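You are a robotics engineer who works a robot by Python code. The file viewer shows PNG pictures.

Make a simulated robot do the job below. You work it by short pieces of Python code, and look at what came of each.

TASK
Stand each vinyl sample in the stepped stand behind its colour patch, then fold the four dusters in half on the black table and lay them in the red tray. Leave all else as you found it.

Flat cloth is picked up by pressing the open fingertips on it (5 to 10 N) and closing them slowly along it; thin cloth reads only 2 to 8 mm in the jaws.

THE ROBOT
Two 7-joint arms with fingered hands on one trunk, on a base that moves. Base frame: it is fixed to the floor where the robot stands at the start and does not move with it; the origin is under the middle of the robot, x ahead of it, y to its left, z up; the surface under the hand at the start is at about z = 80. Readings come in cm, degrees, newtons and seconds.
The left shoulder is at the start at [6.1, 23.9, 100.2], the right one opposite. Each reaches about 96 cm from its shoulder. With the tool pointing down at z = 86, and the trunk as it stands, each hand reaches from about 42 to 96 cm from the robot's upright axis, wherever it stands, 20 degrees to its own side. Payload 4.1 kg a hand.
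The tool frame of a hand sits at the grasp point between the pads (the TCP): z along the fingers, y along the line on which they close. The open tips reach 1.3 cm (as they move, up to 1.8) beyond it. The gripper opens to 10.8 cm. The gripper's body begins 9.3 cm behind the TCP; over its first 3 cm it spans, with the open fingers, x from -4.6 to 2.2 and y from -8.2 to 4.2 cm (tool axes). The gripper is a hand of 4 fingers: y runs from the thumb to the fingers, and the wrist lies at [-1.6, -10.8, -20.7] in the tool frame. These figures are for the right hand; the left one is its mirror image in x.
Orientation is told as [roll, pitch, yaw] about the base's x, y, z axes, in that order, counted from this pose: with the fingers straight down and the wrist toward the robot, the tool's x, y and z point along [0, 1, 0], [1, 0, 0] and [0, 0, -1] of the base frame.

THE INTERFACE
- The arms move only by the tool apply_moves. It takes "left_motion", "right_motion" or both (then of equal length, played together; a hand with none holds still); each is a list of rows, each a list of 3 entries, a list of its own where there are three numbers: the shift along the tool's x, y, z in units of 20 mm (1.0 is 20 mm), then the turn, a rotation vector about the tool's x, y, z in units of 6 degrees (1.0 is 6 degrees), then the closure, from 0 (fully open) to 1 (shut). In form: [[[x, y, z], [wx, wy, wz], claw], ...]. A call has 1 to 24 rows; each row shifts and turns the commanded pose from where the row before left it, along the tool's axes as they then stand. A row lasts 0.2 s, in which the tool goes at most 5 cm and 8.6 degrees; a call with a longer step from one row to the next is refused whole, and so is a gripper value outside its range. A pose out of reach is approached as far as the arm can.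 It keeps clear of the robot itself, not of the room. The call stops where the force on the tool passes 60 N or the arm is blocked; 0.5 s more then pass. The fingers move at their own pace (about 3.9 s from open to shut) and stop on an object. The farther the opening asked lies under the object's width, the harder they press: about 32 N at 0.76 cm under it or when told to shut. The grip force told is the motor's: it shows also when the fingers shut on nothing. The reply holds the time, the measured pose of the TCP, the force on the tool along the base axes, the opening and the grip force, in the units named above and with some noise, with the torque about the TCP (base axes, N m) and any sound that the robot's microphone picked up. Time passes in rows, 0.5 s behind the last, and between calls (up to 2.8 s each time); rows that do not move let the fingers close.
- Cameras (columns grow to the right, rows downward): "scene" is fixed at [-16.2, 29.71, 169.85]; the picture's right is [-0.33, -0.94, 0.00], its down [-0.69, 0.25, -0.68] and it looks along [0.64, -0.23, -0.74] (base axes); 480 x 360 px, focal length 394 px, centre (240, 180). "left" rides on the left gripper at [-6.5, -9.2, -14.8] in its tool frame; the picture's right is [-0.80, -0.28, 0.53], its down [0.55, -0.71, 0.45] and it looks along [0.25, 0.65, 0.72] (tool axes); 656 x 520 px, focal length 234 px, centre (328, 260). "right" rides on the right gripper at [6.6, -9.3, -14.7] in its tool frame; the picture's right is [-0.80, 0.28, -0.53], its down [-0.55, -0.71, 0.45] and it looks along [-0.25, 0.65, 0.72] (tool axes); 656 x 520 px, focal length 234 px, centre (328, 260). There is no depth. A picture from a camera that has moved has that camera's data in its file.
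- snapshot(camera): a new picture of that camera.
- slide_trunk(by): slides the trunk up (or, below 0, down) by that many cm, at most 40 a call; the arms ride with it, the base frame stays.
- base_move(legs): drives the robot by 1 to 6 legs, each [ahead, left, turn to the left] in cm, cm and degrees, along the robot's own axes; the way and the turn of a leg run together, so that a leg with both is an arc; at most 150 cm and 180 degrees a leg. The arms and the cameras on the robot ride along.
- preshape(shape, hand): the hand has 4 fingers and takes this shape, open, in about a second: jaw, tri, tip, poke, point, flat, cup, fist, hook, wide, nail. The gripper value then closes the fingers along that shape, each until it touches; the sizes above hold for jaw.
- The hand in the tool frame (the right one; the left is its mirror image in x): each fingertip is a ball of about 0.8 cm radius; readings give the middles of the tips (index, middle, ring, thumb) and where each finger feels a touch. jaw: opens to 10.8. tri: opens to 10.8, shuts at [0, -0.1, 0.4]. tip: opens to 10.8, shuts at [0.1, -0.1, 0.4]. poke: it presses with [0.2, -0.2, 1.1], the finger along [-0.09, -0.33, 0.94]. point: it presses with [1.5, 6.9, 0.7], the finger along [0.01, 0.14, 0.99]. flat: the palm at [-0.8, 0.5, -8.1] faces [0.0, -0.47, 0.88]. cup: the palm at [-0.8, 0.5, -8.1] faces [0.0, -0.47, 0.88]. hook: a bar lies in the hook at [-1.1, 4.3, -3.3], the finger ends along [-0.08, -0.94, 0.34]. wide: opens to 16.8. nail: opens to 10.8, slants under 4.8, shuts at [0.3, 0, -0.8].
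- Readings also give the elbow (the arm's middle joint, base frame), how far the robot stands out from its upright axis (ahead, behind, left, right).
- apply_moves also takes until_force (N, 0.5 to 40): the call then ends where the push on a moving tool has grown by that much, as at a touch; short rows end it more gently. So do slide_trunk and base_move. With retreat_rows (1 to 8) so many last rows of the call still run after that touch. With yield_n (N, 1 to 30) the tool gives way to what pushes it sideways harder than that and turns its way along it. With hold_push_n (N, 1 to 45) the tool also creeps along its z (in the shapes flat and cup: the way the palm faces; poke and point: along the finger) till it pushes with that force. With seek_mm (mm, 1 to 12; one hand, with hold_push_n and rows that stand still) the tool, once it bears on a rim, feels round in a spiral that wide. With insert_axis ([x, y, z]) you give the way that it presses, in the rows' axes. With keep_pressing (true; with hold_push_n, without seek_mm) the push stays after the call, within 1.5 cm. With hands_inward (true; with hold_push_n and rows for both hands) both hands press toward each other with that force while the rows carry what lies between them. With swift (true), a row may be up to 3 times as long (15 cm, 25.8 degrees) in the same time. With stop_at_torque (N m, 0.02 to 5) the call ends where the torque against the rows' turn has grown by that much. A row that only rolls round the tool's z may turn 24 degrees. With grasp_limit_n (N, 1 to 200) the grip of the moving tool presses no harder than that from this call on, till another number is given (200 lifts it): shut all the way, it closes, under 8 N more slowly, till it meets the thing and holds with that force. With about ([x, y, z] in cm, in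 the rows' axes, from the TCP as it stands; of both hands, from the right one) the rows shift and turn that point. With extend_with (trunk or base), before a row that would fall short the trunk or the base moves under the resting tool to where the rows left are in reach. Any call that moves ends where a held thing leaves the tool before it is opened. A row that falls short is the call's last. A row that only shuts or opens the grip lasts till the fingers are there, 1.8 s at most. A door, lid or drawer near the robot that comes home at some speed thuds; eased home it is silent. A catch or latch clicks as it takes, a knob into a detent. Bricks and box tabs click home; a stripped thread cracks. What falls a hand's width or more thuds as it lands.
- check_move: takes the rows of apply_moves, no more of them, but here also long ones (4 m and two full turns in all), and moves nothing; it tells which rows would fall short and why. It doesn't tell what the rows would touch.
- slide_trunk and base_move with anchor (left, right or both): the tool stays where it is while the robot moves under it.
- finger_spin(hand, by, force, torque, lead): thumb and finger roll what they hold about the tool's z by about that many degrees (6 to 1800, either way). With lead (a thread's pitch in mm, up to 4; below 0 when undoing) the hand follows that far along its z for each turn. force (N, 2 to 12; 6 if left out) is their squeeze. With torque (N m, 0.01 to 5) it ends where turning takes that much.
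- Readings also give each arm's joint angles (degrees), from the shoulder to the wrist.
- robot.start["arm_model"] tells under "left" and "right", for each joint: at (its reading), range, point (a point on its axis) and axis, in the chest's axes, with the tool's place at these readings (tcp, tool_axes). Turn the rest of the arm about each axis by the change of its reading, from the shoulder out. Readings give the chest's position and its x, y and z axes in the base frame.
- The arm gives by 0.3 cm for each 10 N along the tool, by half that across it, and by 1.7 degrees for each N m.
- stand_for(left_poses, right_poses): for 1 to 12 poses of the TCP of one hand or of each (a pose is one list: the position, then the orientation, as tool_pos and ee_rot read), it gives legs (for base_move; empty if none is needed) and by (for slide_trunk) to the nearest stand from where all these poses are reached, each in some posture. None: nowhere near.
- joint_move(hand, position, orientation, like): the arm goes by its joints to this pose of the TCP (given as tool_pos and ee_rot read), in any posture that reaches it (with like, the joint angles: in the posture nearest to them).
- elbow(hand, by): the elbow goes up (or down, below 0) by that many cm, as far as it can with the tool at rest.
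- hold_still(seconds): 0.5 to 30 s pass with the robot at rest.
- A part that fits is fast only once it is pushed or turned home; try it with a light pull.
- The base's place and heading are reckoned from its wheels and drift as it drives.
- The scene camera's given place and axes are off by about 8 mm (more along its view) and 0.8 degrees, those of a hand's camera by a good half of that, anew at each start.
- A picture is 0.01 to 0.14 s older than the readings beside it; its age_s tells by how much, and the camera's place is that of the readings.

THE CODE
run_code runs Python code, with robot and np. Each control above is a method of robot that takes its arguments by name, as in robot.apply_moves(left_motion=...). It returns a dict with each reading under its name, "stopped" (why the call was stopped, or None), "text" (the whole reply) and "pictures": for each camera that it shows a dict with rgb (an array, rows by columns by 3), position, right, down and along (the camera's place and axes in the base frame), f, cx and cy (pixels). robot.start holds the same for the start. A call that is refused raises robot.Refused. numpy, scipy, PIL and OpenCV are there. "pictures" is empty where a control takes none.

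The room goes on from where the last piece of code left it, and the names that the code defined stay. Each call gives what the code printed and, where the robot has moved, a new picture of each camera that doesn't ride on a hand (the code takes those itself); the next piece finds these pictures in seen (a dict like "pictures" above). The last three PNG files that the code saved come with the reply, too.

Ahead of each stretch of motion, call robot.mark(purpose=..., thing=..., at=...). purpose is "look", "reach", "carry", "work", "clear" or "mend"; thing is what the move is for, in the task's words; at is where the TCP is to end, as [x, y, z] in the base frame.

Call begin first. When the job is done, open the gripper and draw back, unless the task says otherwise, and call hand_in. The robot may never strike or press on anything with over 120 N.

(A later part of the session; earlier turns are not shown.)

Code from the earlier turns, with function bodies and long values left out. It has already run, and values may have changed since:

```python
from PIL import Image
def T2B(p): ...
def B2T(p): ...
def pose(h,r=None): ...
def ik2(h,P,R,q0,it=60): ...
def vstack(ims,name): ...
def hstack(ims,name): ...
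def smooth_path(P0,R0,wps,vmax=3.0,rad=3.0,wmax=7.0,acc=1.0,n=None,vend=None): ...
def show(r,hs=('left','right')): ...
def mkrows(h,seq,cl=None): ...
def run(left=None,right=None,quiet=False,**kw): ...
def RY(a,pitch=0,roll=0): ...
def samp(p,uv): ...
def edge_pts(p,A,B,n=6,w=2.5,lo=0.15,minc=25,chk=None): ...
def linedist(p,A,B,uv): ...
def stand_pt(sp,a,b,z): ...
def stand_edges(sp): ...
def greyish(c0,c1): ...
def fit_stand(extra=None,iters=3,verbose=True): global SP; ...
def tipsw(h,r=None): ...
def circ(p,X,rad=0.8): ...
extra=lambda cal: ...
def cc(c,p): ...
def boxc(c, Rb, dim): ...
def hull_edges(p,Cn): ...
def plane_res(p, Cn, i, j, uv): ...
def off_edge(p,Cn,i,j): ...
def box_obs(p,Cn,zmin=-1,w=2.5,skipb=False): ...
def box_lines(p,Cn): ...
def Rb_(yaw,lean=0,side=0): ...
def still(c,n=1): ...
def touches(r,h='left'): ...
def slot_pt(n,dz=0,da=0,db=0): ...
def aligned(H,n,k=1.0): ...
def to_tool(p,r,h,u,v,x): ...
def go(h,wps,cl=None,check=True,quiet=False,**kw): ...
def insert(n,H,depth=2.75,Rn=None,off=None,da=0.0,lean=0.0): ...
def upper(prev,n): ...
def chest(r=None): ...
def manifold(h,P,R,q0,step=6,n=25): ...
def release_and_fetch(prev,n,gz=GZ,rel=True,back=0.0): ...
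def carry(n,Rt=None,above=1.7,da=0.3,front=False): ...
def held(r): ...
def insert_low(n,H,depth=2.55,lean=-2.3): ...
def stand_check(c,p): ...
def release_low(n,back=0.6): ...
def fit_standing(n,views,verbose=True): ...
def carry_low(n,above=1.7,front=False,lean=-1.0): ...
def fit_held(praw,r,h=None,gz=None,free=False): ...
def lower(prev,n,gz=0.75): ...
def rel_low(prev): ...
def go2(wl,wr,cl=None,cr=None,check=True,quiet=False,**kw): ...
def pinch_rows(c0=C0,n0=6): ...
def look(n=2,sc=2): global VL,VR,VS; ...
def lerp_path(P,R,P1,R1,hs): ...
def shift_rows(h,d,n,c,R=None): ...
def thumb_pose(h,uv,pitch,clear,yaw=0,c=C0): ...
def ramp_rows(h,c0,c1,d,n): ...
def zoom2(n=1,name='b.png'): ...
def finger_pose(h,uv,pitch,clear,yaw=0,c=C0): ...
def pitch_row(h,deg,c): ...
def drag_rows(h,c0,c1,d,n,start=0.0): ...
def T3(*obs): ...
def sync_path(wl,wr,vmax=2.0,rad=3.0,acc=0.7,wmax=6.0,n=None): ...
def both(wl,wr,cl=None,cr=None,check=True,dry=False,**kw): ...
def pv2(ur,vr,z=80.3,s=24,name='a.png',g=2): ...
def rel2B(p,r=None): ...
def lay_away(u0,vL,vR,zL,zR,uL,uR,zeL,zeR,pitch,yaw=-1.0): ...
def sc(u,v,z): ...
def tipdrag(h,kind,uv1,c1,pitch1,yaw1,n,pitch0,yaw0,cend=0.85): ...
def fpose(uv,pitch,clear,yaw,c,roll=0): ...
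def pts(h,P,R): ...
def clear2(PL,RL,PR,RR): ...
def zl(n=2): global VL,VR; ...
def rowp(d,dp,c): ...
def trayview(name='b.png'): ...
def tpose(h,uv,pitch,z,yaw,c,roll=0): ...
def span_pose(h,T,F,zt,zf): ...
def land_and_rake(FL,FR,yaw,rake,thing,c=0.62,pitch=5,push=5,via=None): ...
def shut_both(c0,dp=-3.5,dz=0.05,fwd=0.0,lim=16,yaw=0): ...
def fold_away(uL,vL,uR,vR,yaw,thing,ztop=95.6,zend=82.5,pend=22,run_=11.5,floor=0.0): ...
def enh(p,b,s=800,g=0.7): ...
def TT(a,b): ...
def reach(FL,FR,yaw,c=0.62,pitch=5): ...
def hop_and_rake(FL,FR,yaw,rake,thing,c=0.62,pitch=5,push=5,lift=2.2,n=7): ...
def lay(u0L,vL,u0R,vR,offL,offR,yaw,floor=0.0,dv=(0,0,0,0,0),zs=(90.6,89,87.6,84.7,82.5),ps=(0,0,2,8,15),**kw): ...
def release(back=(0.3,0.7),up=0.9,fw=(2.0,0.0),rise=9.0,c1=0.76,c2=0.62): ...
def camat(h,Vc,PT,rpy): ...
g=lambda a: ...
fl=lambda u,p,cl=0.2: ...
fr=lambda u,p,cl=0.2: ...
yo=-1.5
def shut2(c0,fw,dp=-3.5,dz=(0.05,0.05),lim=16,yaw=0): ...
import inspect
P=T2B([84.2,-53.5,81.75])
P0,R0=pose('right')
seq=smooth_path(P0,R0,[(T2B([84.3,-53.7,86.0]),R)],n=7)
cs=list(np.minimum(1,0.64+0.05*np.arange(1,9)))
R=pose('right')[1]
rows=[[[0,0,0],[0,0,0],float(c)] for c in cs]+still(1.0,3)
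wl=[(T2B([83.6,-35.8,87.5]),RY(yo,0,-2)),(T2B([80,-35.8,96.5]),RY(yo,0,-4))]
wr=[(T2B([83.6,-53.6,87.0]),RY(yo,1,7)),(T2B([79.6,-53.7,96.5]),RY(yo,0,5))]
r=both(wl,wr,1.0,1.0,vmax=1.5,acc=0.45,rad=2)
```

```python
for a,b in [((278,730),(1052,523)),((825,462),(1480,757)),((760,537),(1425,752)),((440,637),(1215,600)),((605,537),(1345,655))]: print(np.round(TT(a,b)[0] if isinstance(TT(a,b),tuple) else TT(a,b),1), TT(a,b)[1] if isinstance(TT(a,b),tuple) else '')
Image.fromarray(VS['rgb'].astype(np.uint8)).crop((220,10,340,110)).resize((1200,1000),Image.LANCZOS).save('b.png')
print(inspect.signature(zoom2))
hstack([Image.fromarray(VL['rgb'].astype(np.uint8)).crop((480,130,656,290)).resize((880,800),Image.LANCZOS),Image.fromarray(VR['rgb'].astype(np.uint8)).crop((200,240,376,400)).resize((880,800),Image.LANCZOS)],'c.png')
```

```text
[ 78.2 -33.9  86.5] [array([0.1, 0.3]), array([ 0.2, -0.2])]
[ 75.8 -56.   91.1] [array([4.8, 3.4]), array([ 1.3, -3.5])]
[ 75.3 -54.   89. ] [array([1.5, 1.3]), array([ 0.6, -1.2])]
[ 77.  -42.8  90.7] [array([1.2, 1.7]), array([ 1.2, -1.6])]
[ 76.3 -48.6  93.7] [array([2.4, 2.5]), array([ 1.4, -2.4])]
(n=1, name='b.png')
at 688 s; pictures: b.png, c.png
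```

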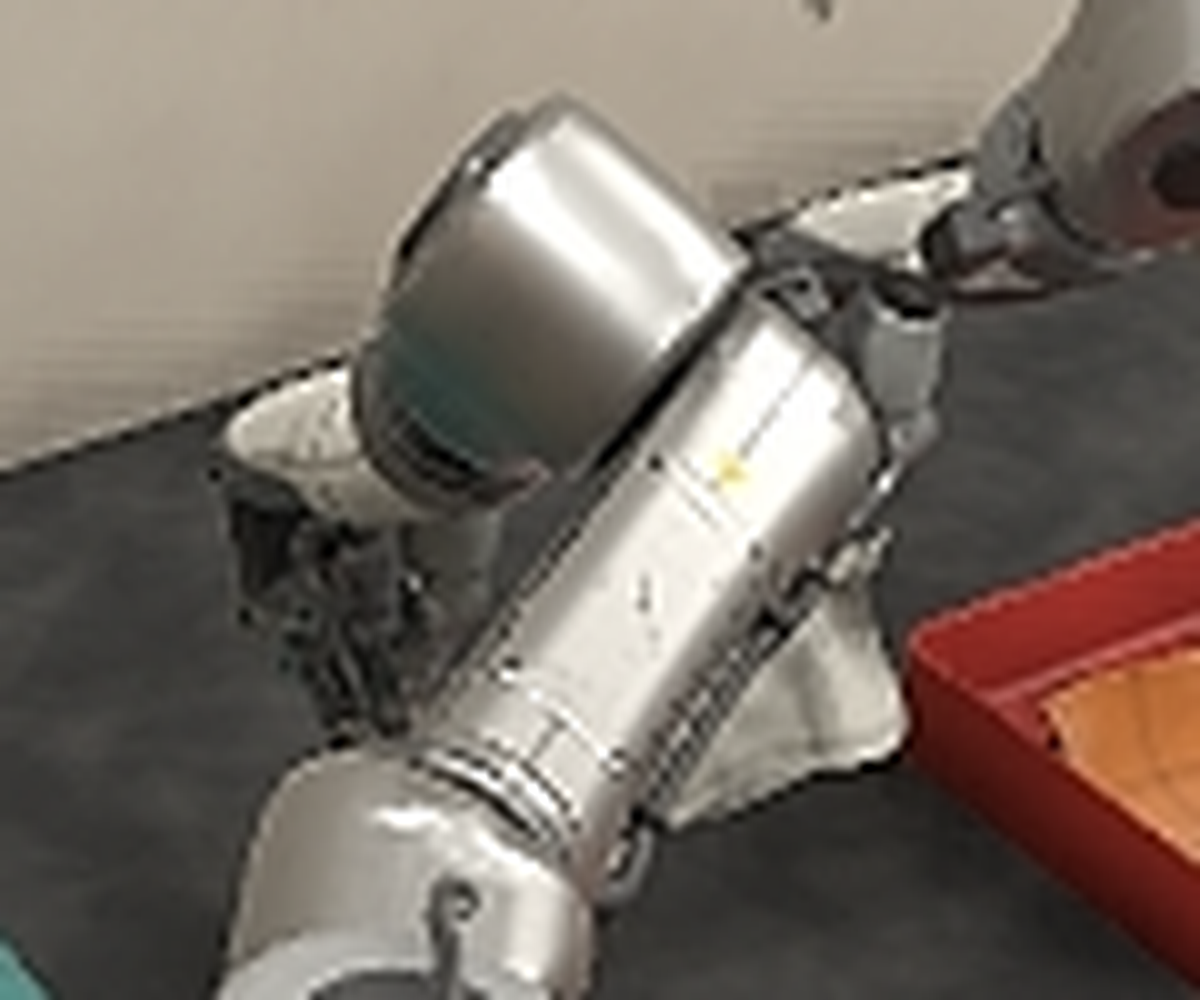

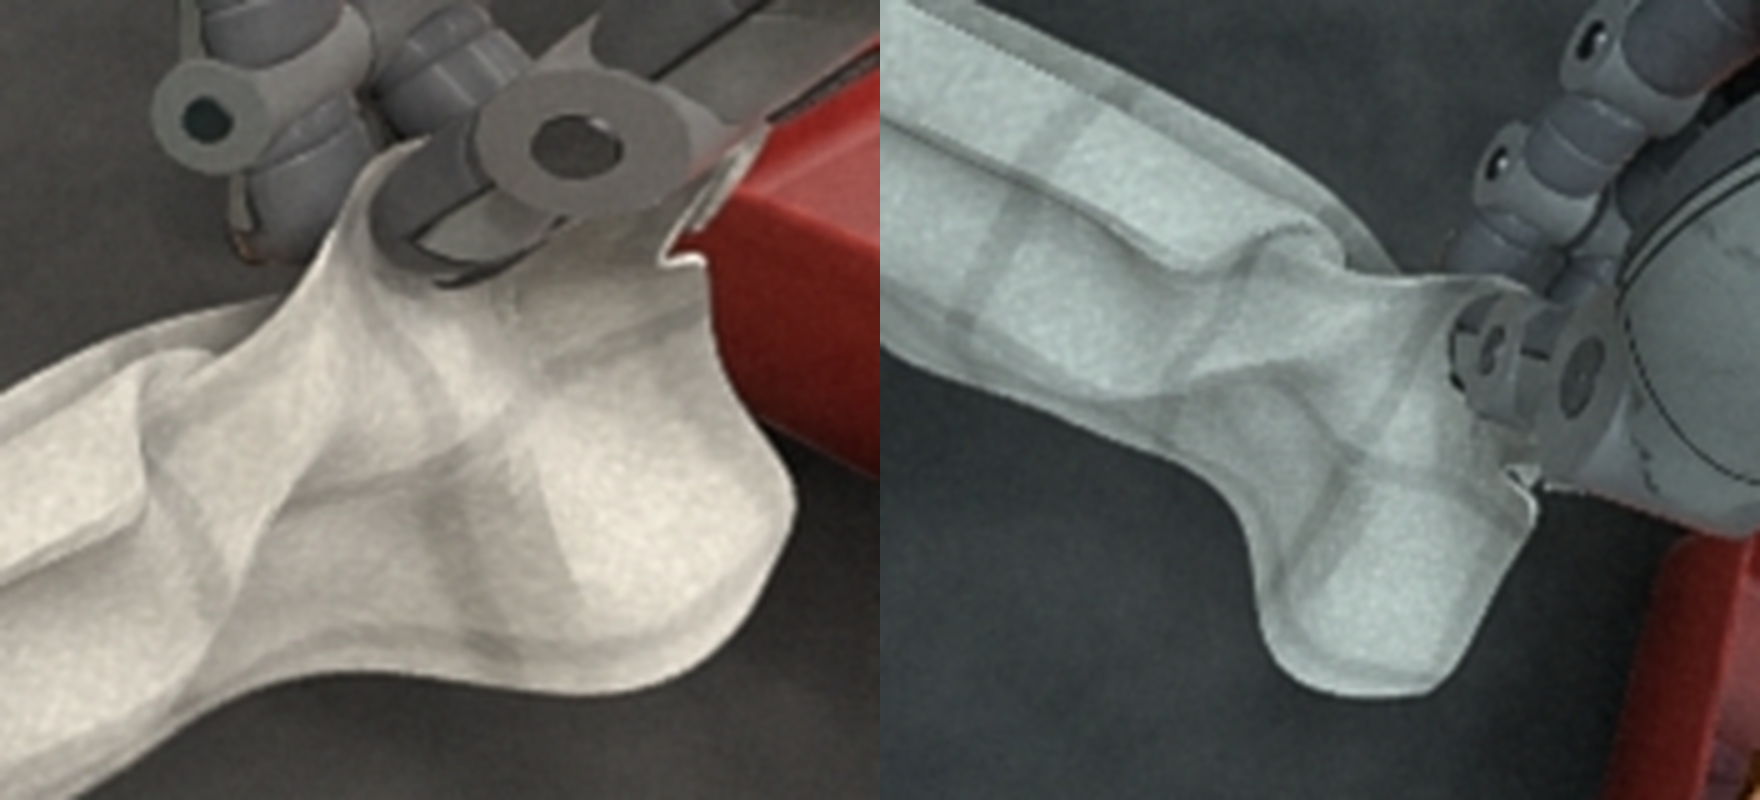

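```python
def W2(path,vL,vR,rl=-4,rr=5,yaw=-1.5):
    wl=[(T2B([p[0],vL,p[1]]),RY(yaw,p[2],rl)) for p in path]
    wr=[(T2B([(p[3] if len(p)>3 else p[0]-0.4),vR,(p[4] if len(p)>4 else p[1])]),RY(yaw,p[2],rr)) for p in path]
    return wl,wr
path=[(78.0,93.8,0),(79.5,91.3,0),(84.5,87.0,3),(88.5,84.2,8),(91.8,82.6,13)]
wl,wr=W2(path,-35.8,-53.8)
both(wl,wr,1.0,1.0,vmax=1.2,acc=0.4,rad=1.2,dry=True)
robot.mark(purpose='work',thing='white duster',at=[float(x) for x in wl[-1][0]])
r=both(wl,wr,1.0,1.0,vmax=1.2,acc=0.4,rad=1.2)
look(2)
pv2((72,98),(-62,-28),z=80.4,s=24,name='b.png')
```

```text
21 every row is in reach
left fingertips at the last pose, as now bent (base frame): [[98.7, -14.5, 82.1], [98.2, -12.5, 82.1], [97.9, -10.3, 89.5], [97.1, -14.0, 82.7]]
right fingertips at the last pose, as now bent (base frame): [[102.2, -30.3, 82.1], [102.3, -32.2, 82.1], [103.2, -34.4, 89.4], [101.1, -31.3, 82.6]]
t 693.0 stopped: None
left T [ 91.78 -35.73  82.68] rot [-3.8, 12.9, 11.8] F [-1.6, 1.7, -1.0] w 0.56 gf 16.3 q [86, 55, -79, 79, 83, -66, 46]
right T [ 91.52 -53.86  82.61] rot [4.8, 12.6, 11.5] F [-2.2, 2.1, -1.5] w 0.53 gf 16.0 q [95, 13, -73, 29, -99, 71, -141]
at 693 s; pictures: scene, a.png, b.png
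```

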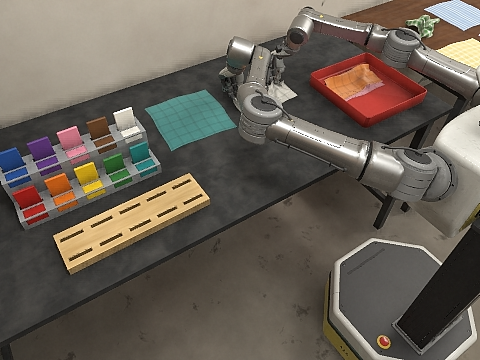

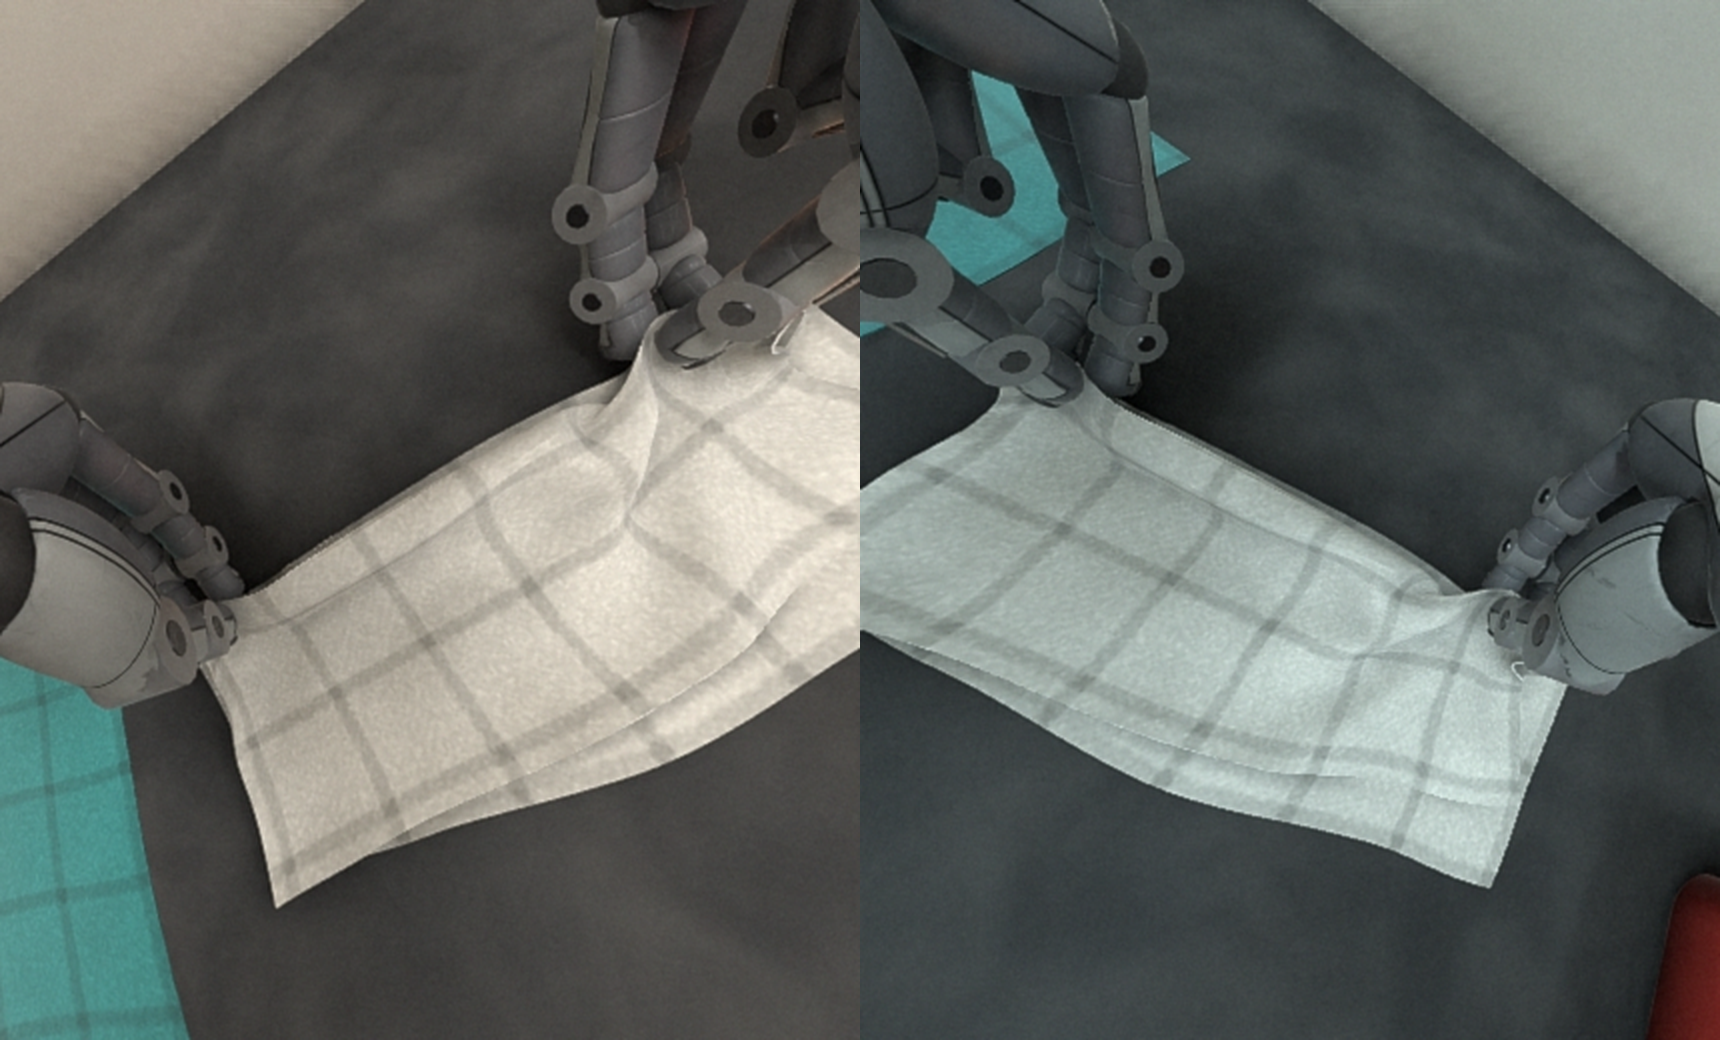

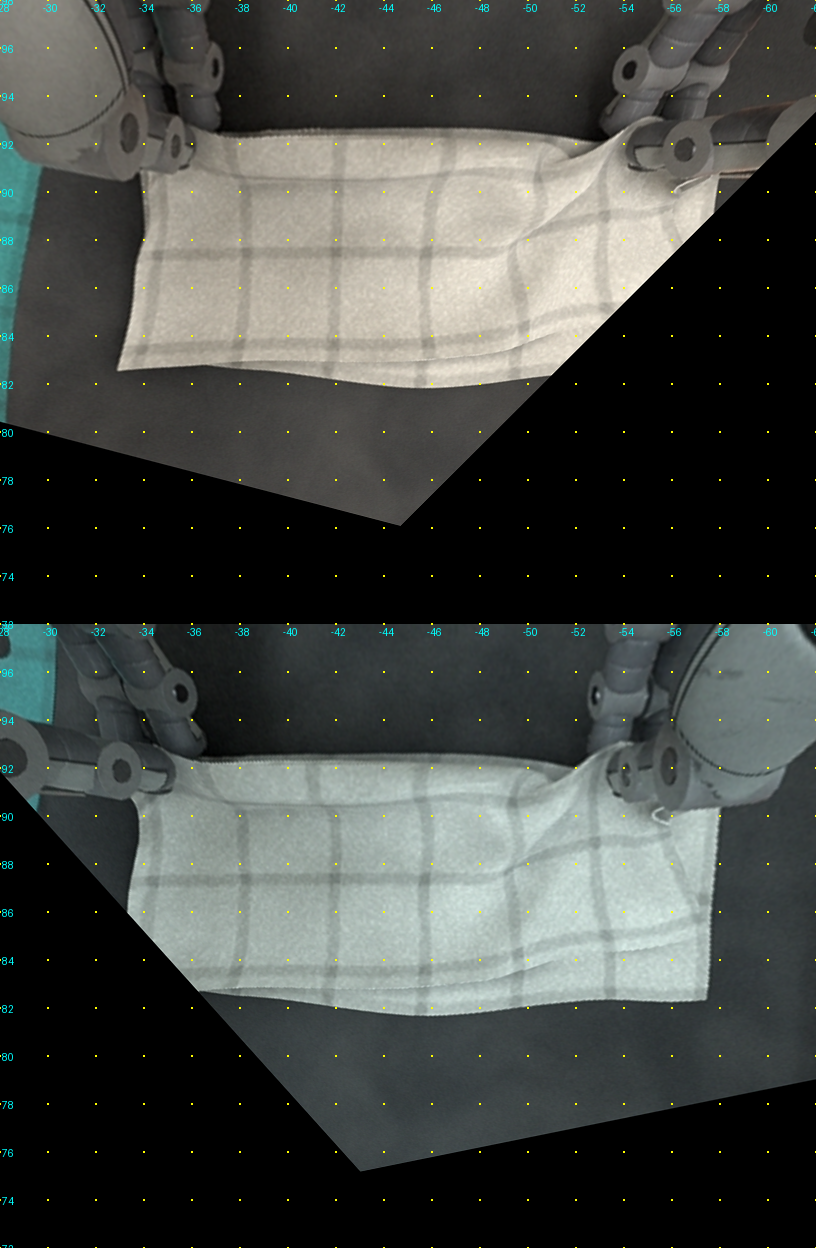

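```python
def W3(path,sp=18.0,rl=-4,rr=5,du=-0.4):
    wl=[(T2B([u,v,z]),RY(yw,p,rl)) for u,v,z,p,yw in path]
    wr=[(T2B([u+du,v-sp,z]),RY(yw,p,rr)) for u,v,z,p,yw in path]
    return wl,wr
path=[(88,-35.8,89.5,6,-1.5),(82,-39,97.5,0,-1.5),(63,-67,99,0,-2),(60,-70.8,97.2,0,-2)]
wl,wr=W3(path)
both(wl,wr,1.0,1.0,vmax=3.0,acc=0.55,rad=5,dry=True)
```

```text
24 every row is in reach
left fingertips at the last pose, as now bent (base frame): [[75.9, -55.9, 97.0], [75.4, -53.9, 97.0], [73.6, -52.0, 104.2], [74.3, -55.4, 97.3]]
right fingertips at the last pose, as now bent (base frame): [[79.3, -71.7, 96.9], [79.4, -73.6, 96.9], [78.7, -76.1, 104.1], [78.2, -72.6, 97.2]]
at 693 s; pictures: scene
```

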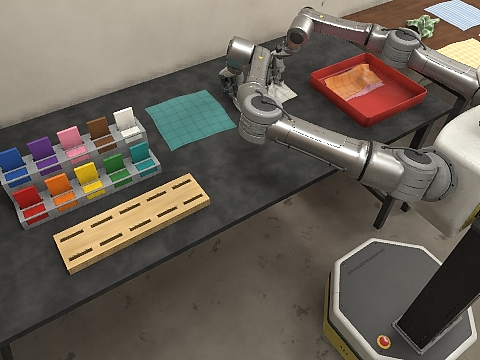

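```python
robot.mark(purpose='carry',thing='white duster',at=[float(x) for x in wl[-1][0]])
r=both(wl,wr,1.0,1.0,vmax=3.0,acc=0.55,rad=5)
look(2)
```

```text
t 699.5 stopped: None
left T [ 60.   -70.79  97.38] rot [-4.1, 0.2, 11.2] F [-0.2, 1.8, -1.1] w 0.26 gf 15.8 q [112, 36, -74, 129, 79, -91, 118]
right T [ 59.57 -88.92  97.26] rot [5.1, 0.1, 11.3] F [-0.5, -1.5, 1.6] w 0.53 gf 15.7 q [90, 97, -62, 125, -89, 73, -124]
at 700 s; pictures: scene, a.png
```

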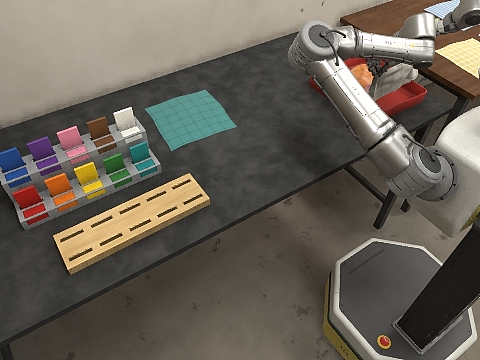

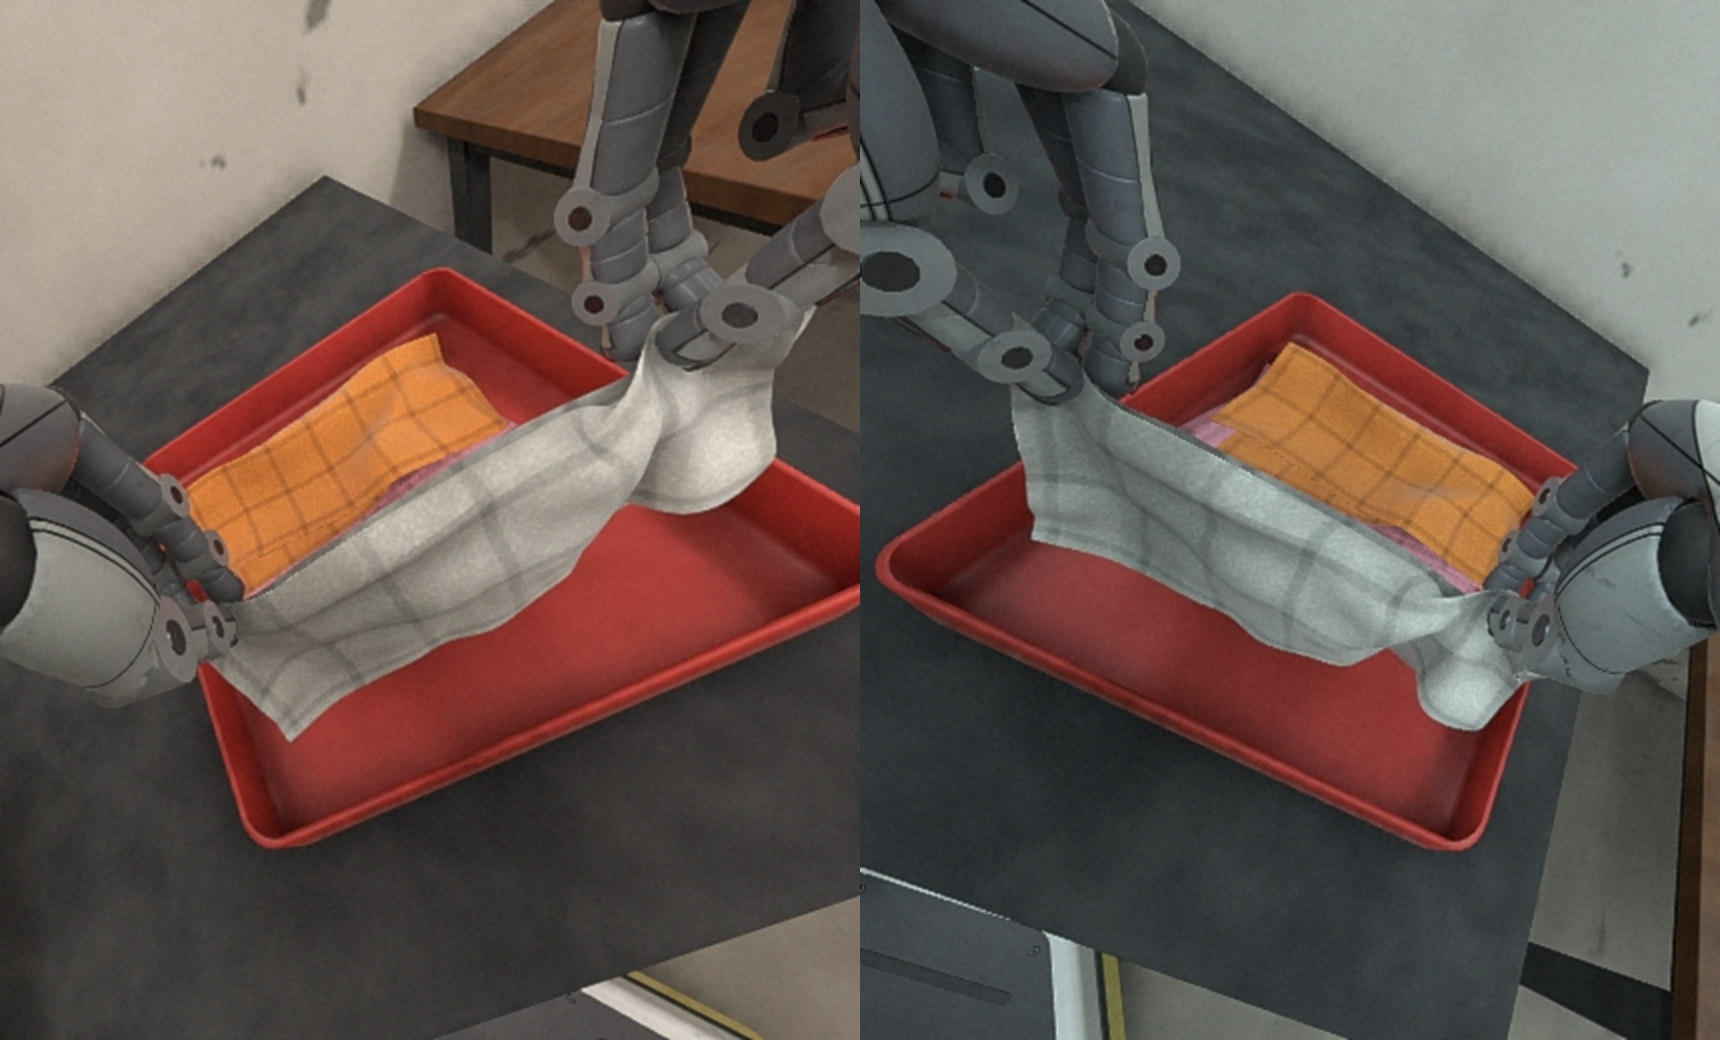

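```python
print(r['left_fingertips'],r['right_fingertips'])
for a,b in [((290,741),(1033,541)),((445,640),(1213,602))]: print(np.round(TT(a,b)[0],1), TT(a,b)[1])
Image.fromarray(VS['rgb'].astype(np.uint8)).crop((340,40,450,130)).resize((1100,900),Image.LANCZOS).save('b.png')
hstack([Image.fromarray(VL['rgb'].astype(np.uint8)).crop((290,240,466,400)).resize((880,800),Image.LANCZOS),Image.fromarray(VR['rgb'].astype(np.uint8)).crop((40,130,216,290)).resize((880,800),Image.LANCZOS)],'c.png')
```

```text
[[-0.99, 0.98, 0.5], [1.0, 0.83, 0.28], [2.73, -0.47, -7.11], [-0.17, -0.42, 0.11]] [[0.88, 1.05, 0.44], [-0.98, 0.79, 0.34], [-2.65, -0.41, -7.13], [0.2, -0.16, 0.06]]
[ 57.5 -69.   86.8] [array([0.4, 0.9]), array([ 0.9, -0.8])]
[ 56.9 -77.9  91. ] [array([0.2, 0.3]), array([ 0.2, -0.3])]
at 700 s; pictures: b.png, c.png
```

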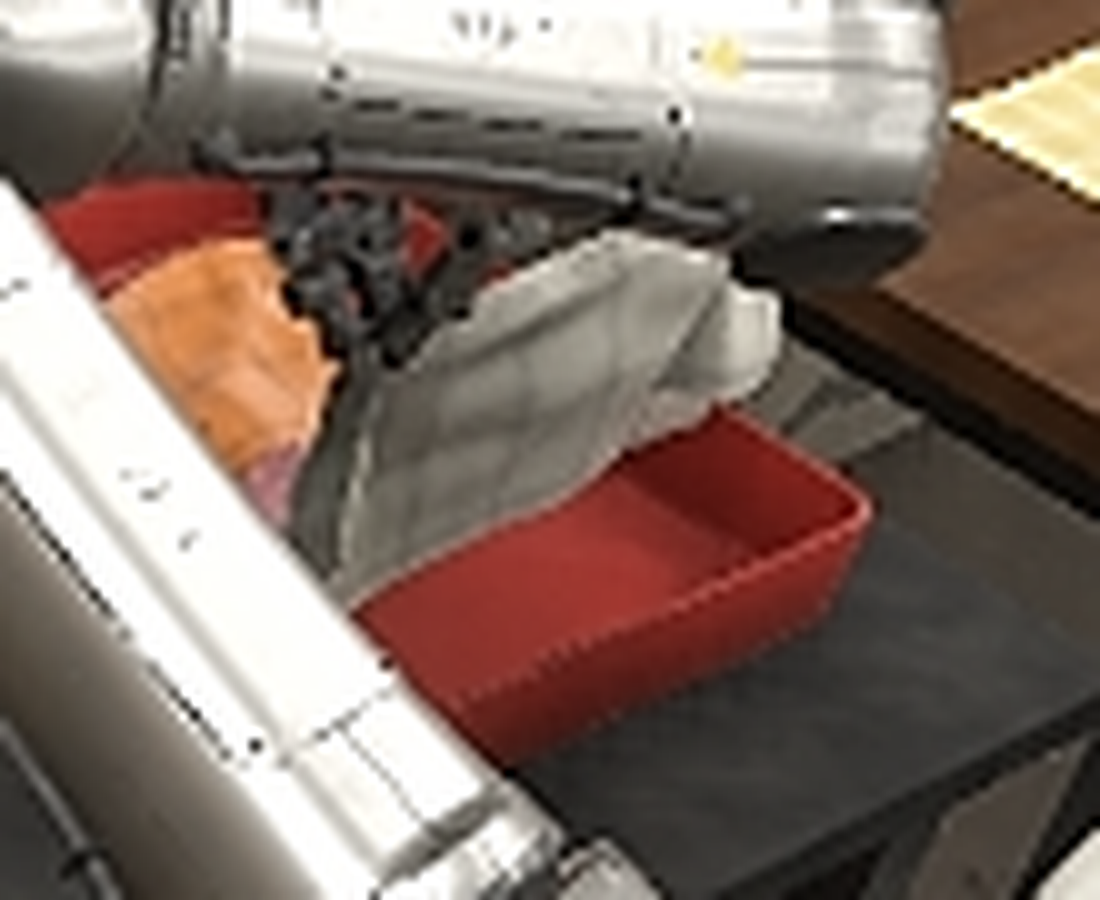

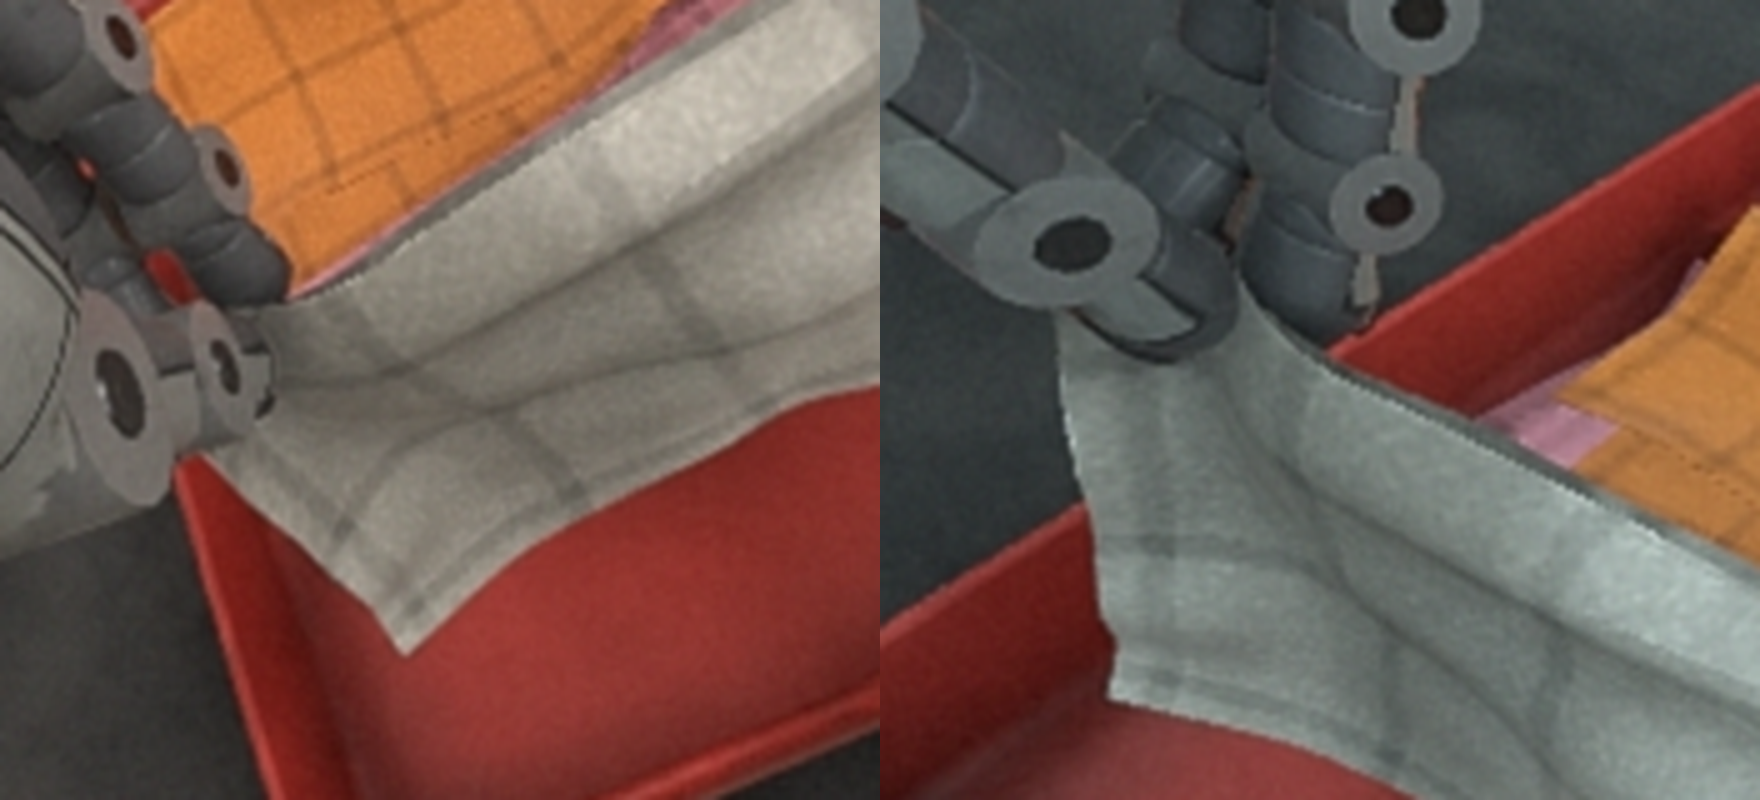

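```python
path=[(59.0,93.8,0,58.5,93.8),(57.3,92.0,0,56.9,92.0),(59.2,89.7,0,58.4,89.6),(62.4,87.0,3,61.3,86.8),(65.4,84.5,8,64.3,84.3),(67.5,83.0,13,66.4,82.9)]
wl,wr=W2(path,-70.9,-88.8,yaw=-2)
both(wl,wr,1.0,1.0,vmax=1.2,acc=0.4,rad=0.9,dry=True)
robot.mark(purpose='carry',thing='white duster',at=[float(x) for x in wl[-1][0]])
r=both(wl,wr,1.0,1.0,vmax=1.2,acc=0.4,rad=0.9)
look(2)
pv2((50,76),(-97,-63),z=80.8,s=24,name='b.png')
```

```text
20 every row is in reach
left fingertips at the last pose, as now bent (base frame): [[83.0, -54.3, 82.3], [82.5, -52.3, 82.4], [82.4, -50.1, 89.8], [81.6, -53.7, 83.0]]
right fingertips at the last pose, as now bent (base frame): [[85.8, -70.0, 82.3], [85.9, -71.9, 82.3], [86.8, -74.1, 89.6], [84.8, -71.0, 82.8]]
t 704.2 stopped: None
left T [ 67.51 -70.9   82.95] rot [-3.9, 12.8, 11.2] F [-1.2, -1.3, -0.3] w 0.23 gf 15.8 q [98, 32, -84, 115, 72, -80, 107]
right T [ 66.39 -88.75  82.85] rot [5.1, 13.1, 11.4] F [-0.5, -1.4, 0.2] w 0.53 gf 15.8 q [80, 83, -74, 112, -95, 66, -127]
at 704 s; pictures: scene, a.png, b.png
```

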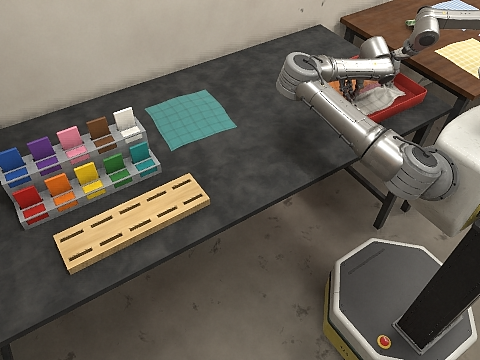

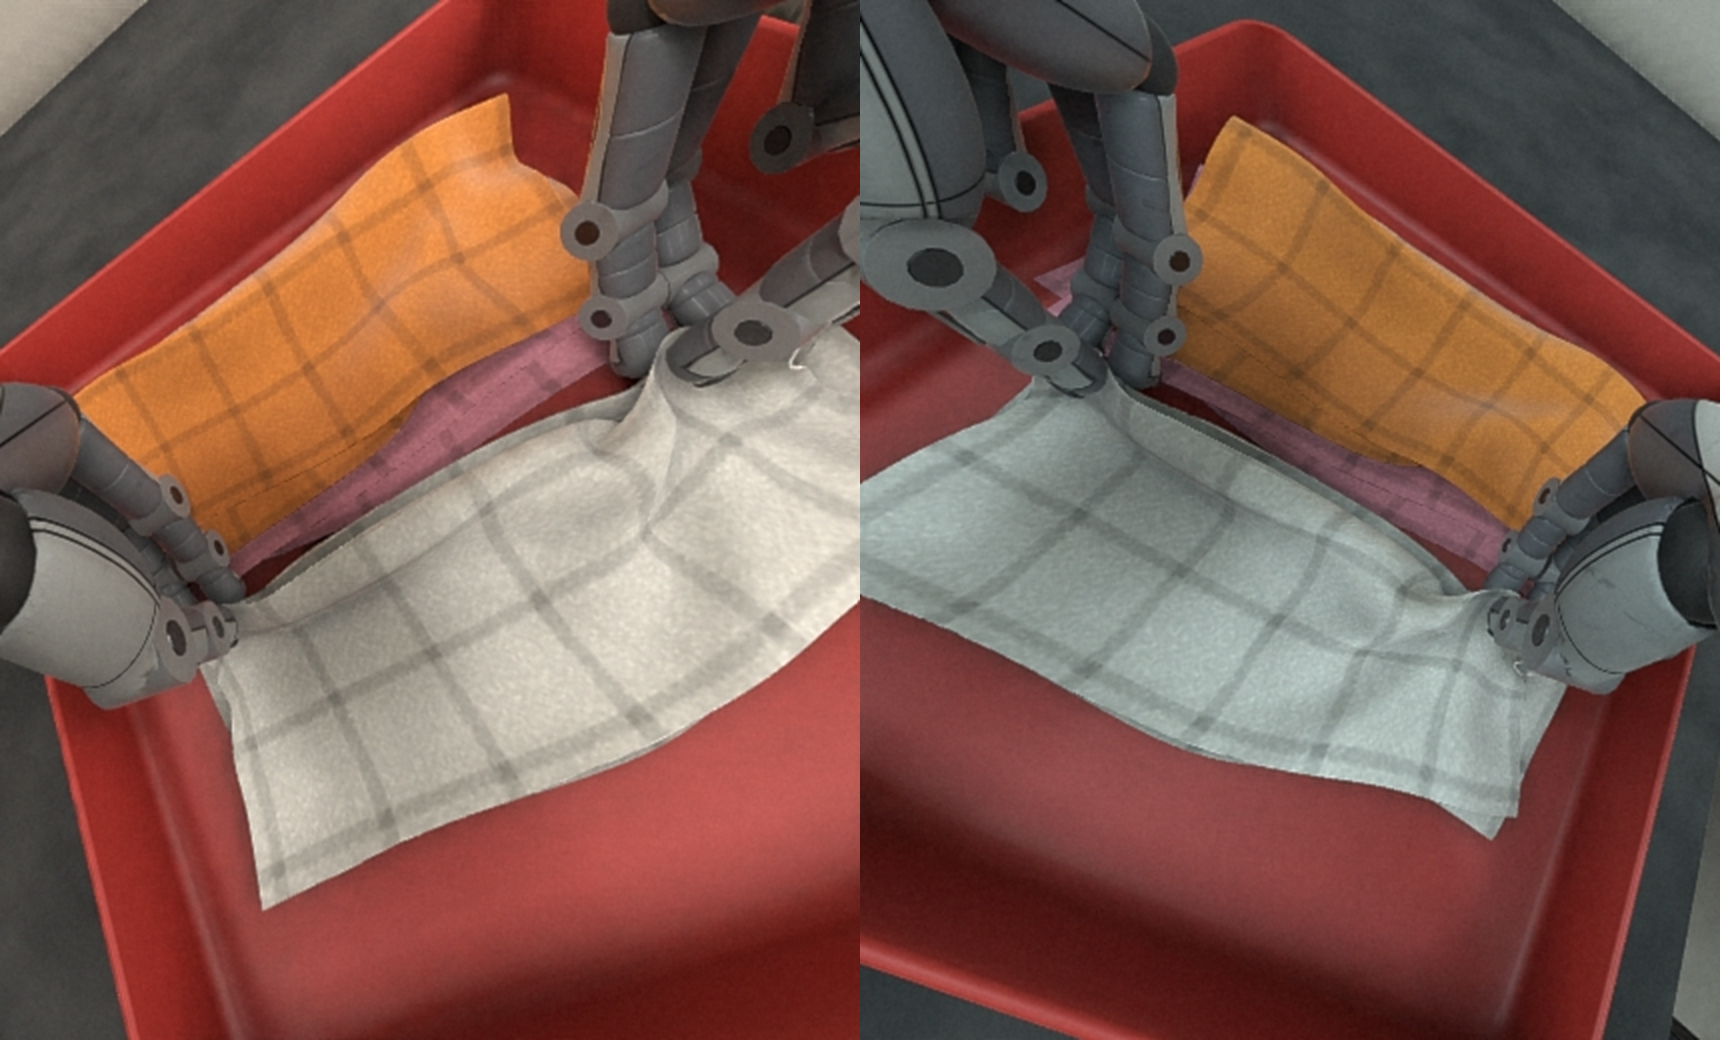

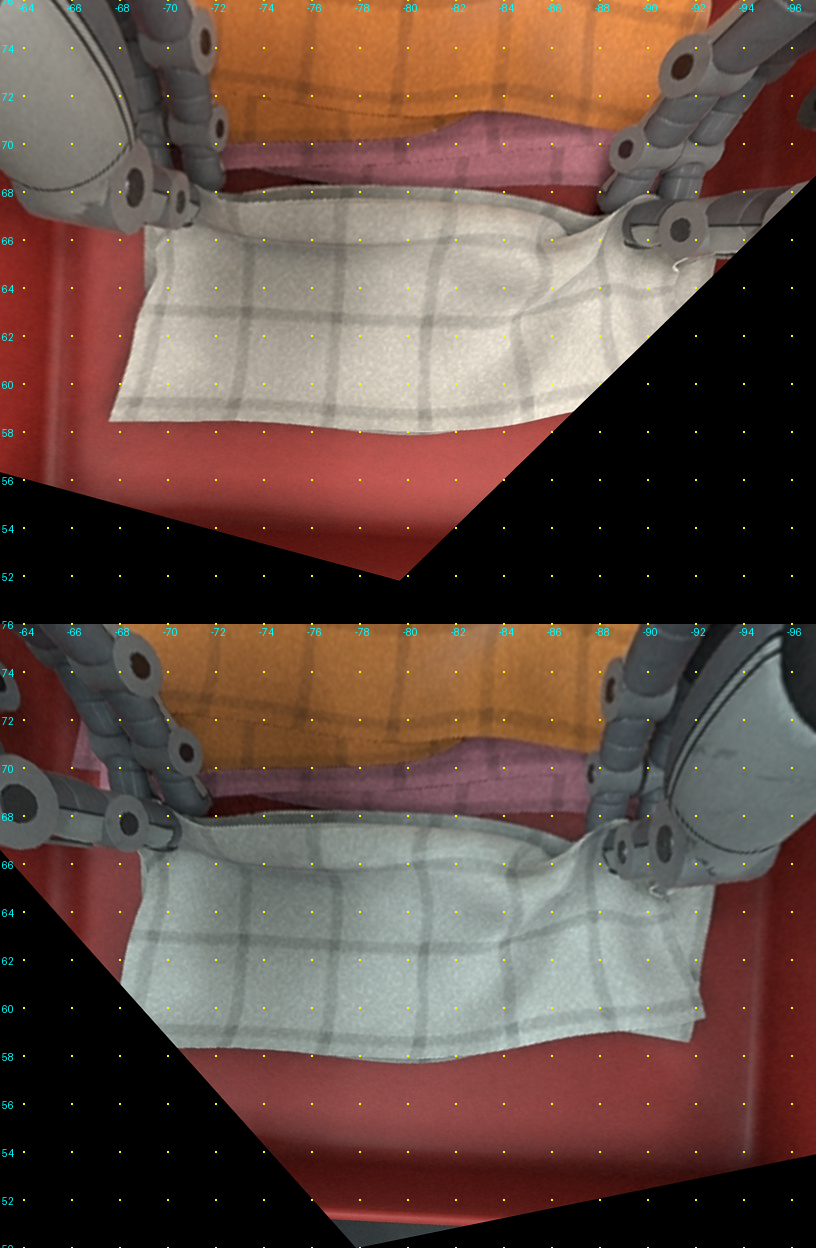

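```python
robot.mark(purpose='clear',thing='white duster',at=[float(x) for x in pose('left')[0]+[0,0,12]])
r=release(back=(0.0,0.0),up=1.0,fw=(0.5,0.5),rise=10.0)
look(2)
pv2((50,86),(-97,-63),z=81.0,s=22,name='b.png')
```

```text
t 707.1 stopped: None
left T [ 68.02 -70.87  93.9 ] rot [-3.9, 12.7, 11.2] F [1.1, 0.3, 0.3] w 3.93 gf 0.0 q [107, 35, -76, 111, 85, -84, 100]
right T [ 66.86 -88.72  93.85] rot [5.1, 13.1, 11.4] F [1.8, -1.3, -1.3] w 3.89 gf 0.1 q [89, 84, -69, 106, -86, 78, -133]
at 707 s; pictures: scene, a.png, b.png
```

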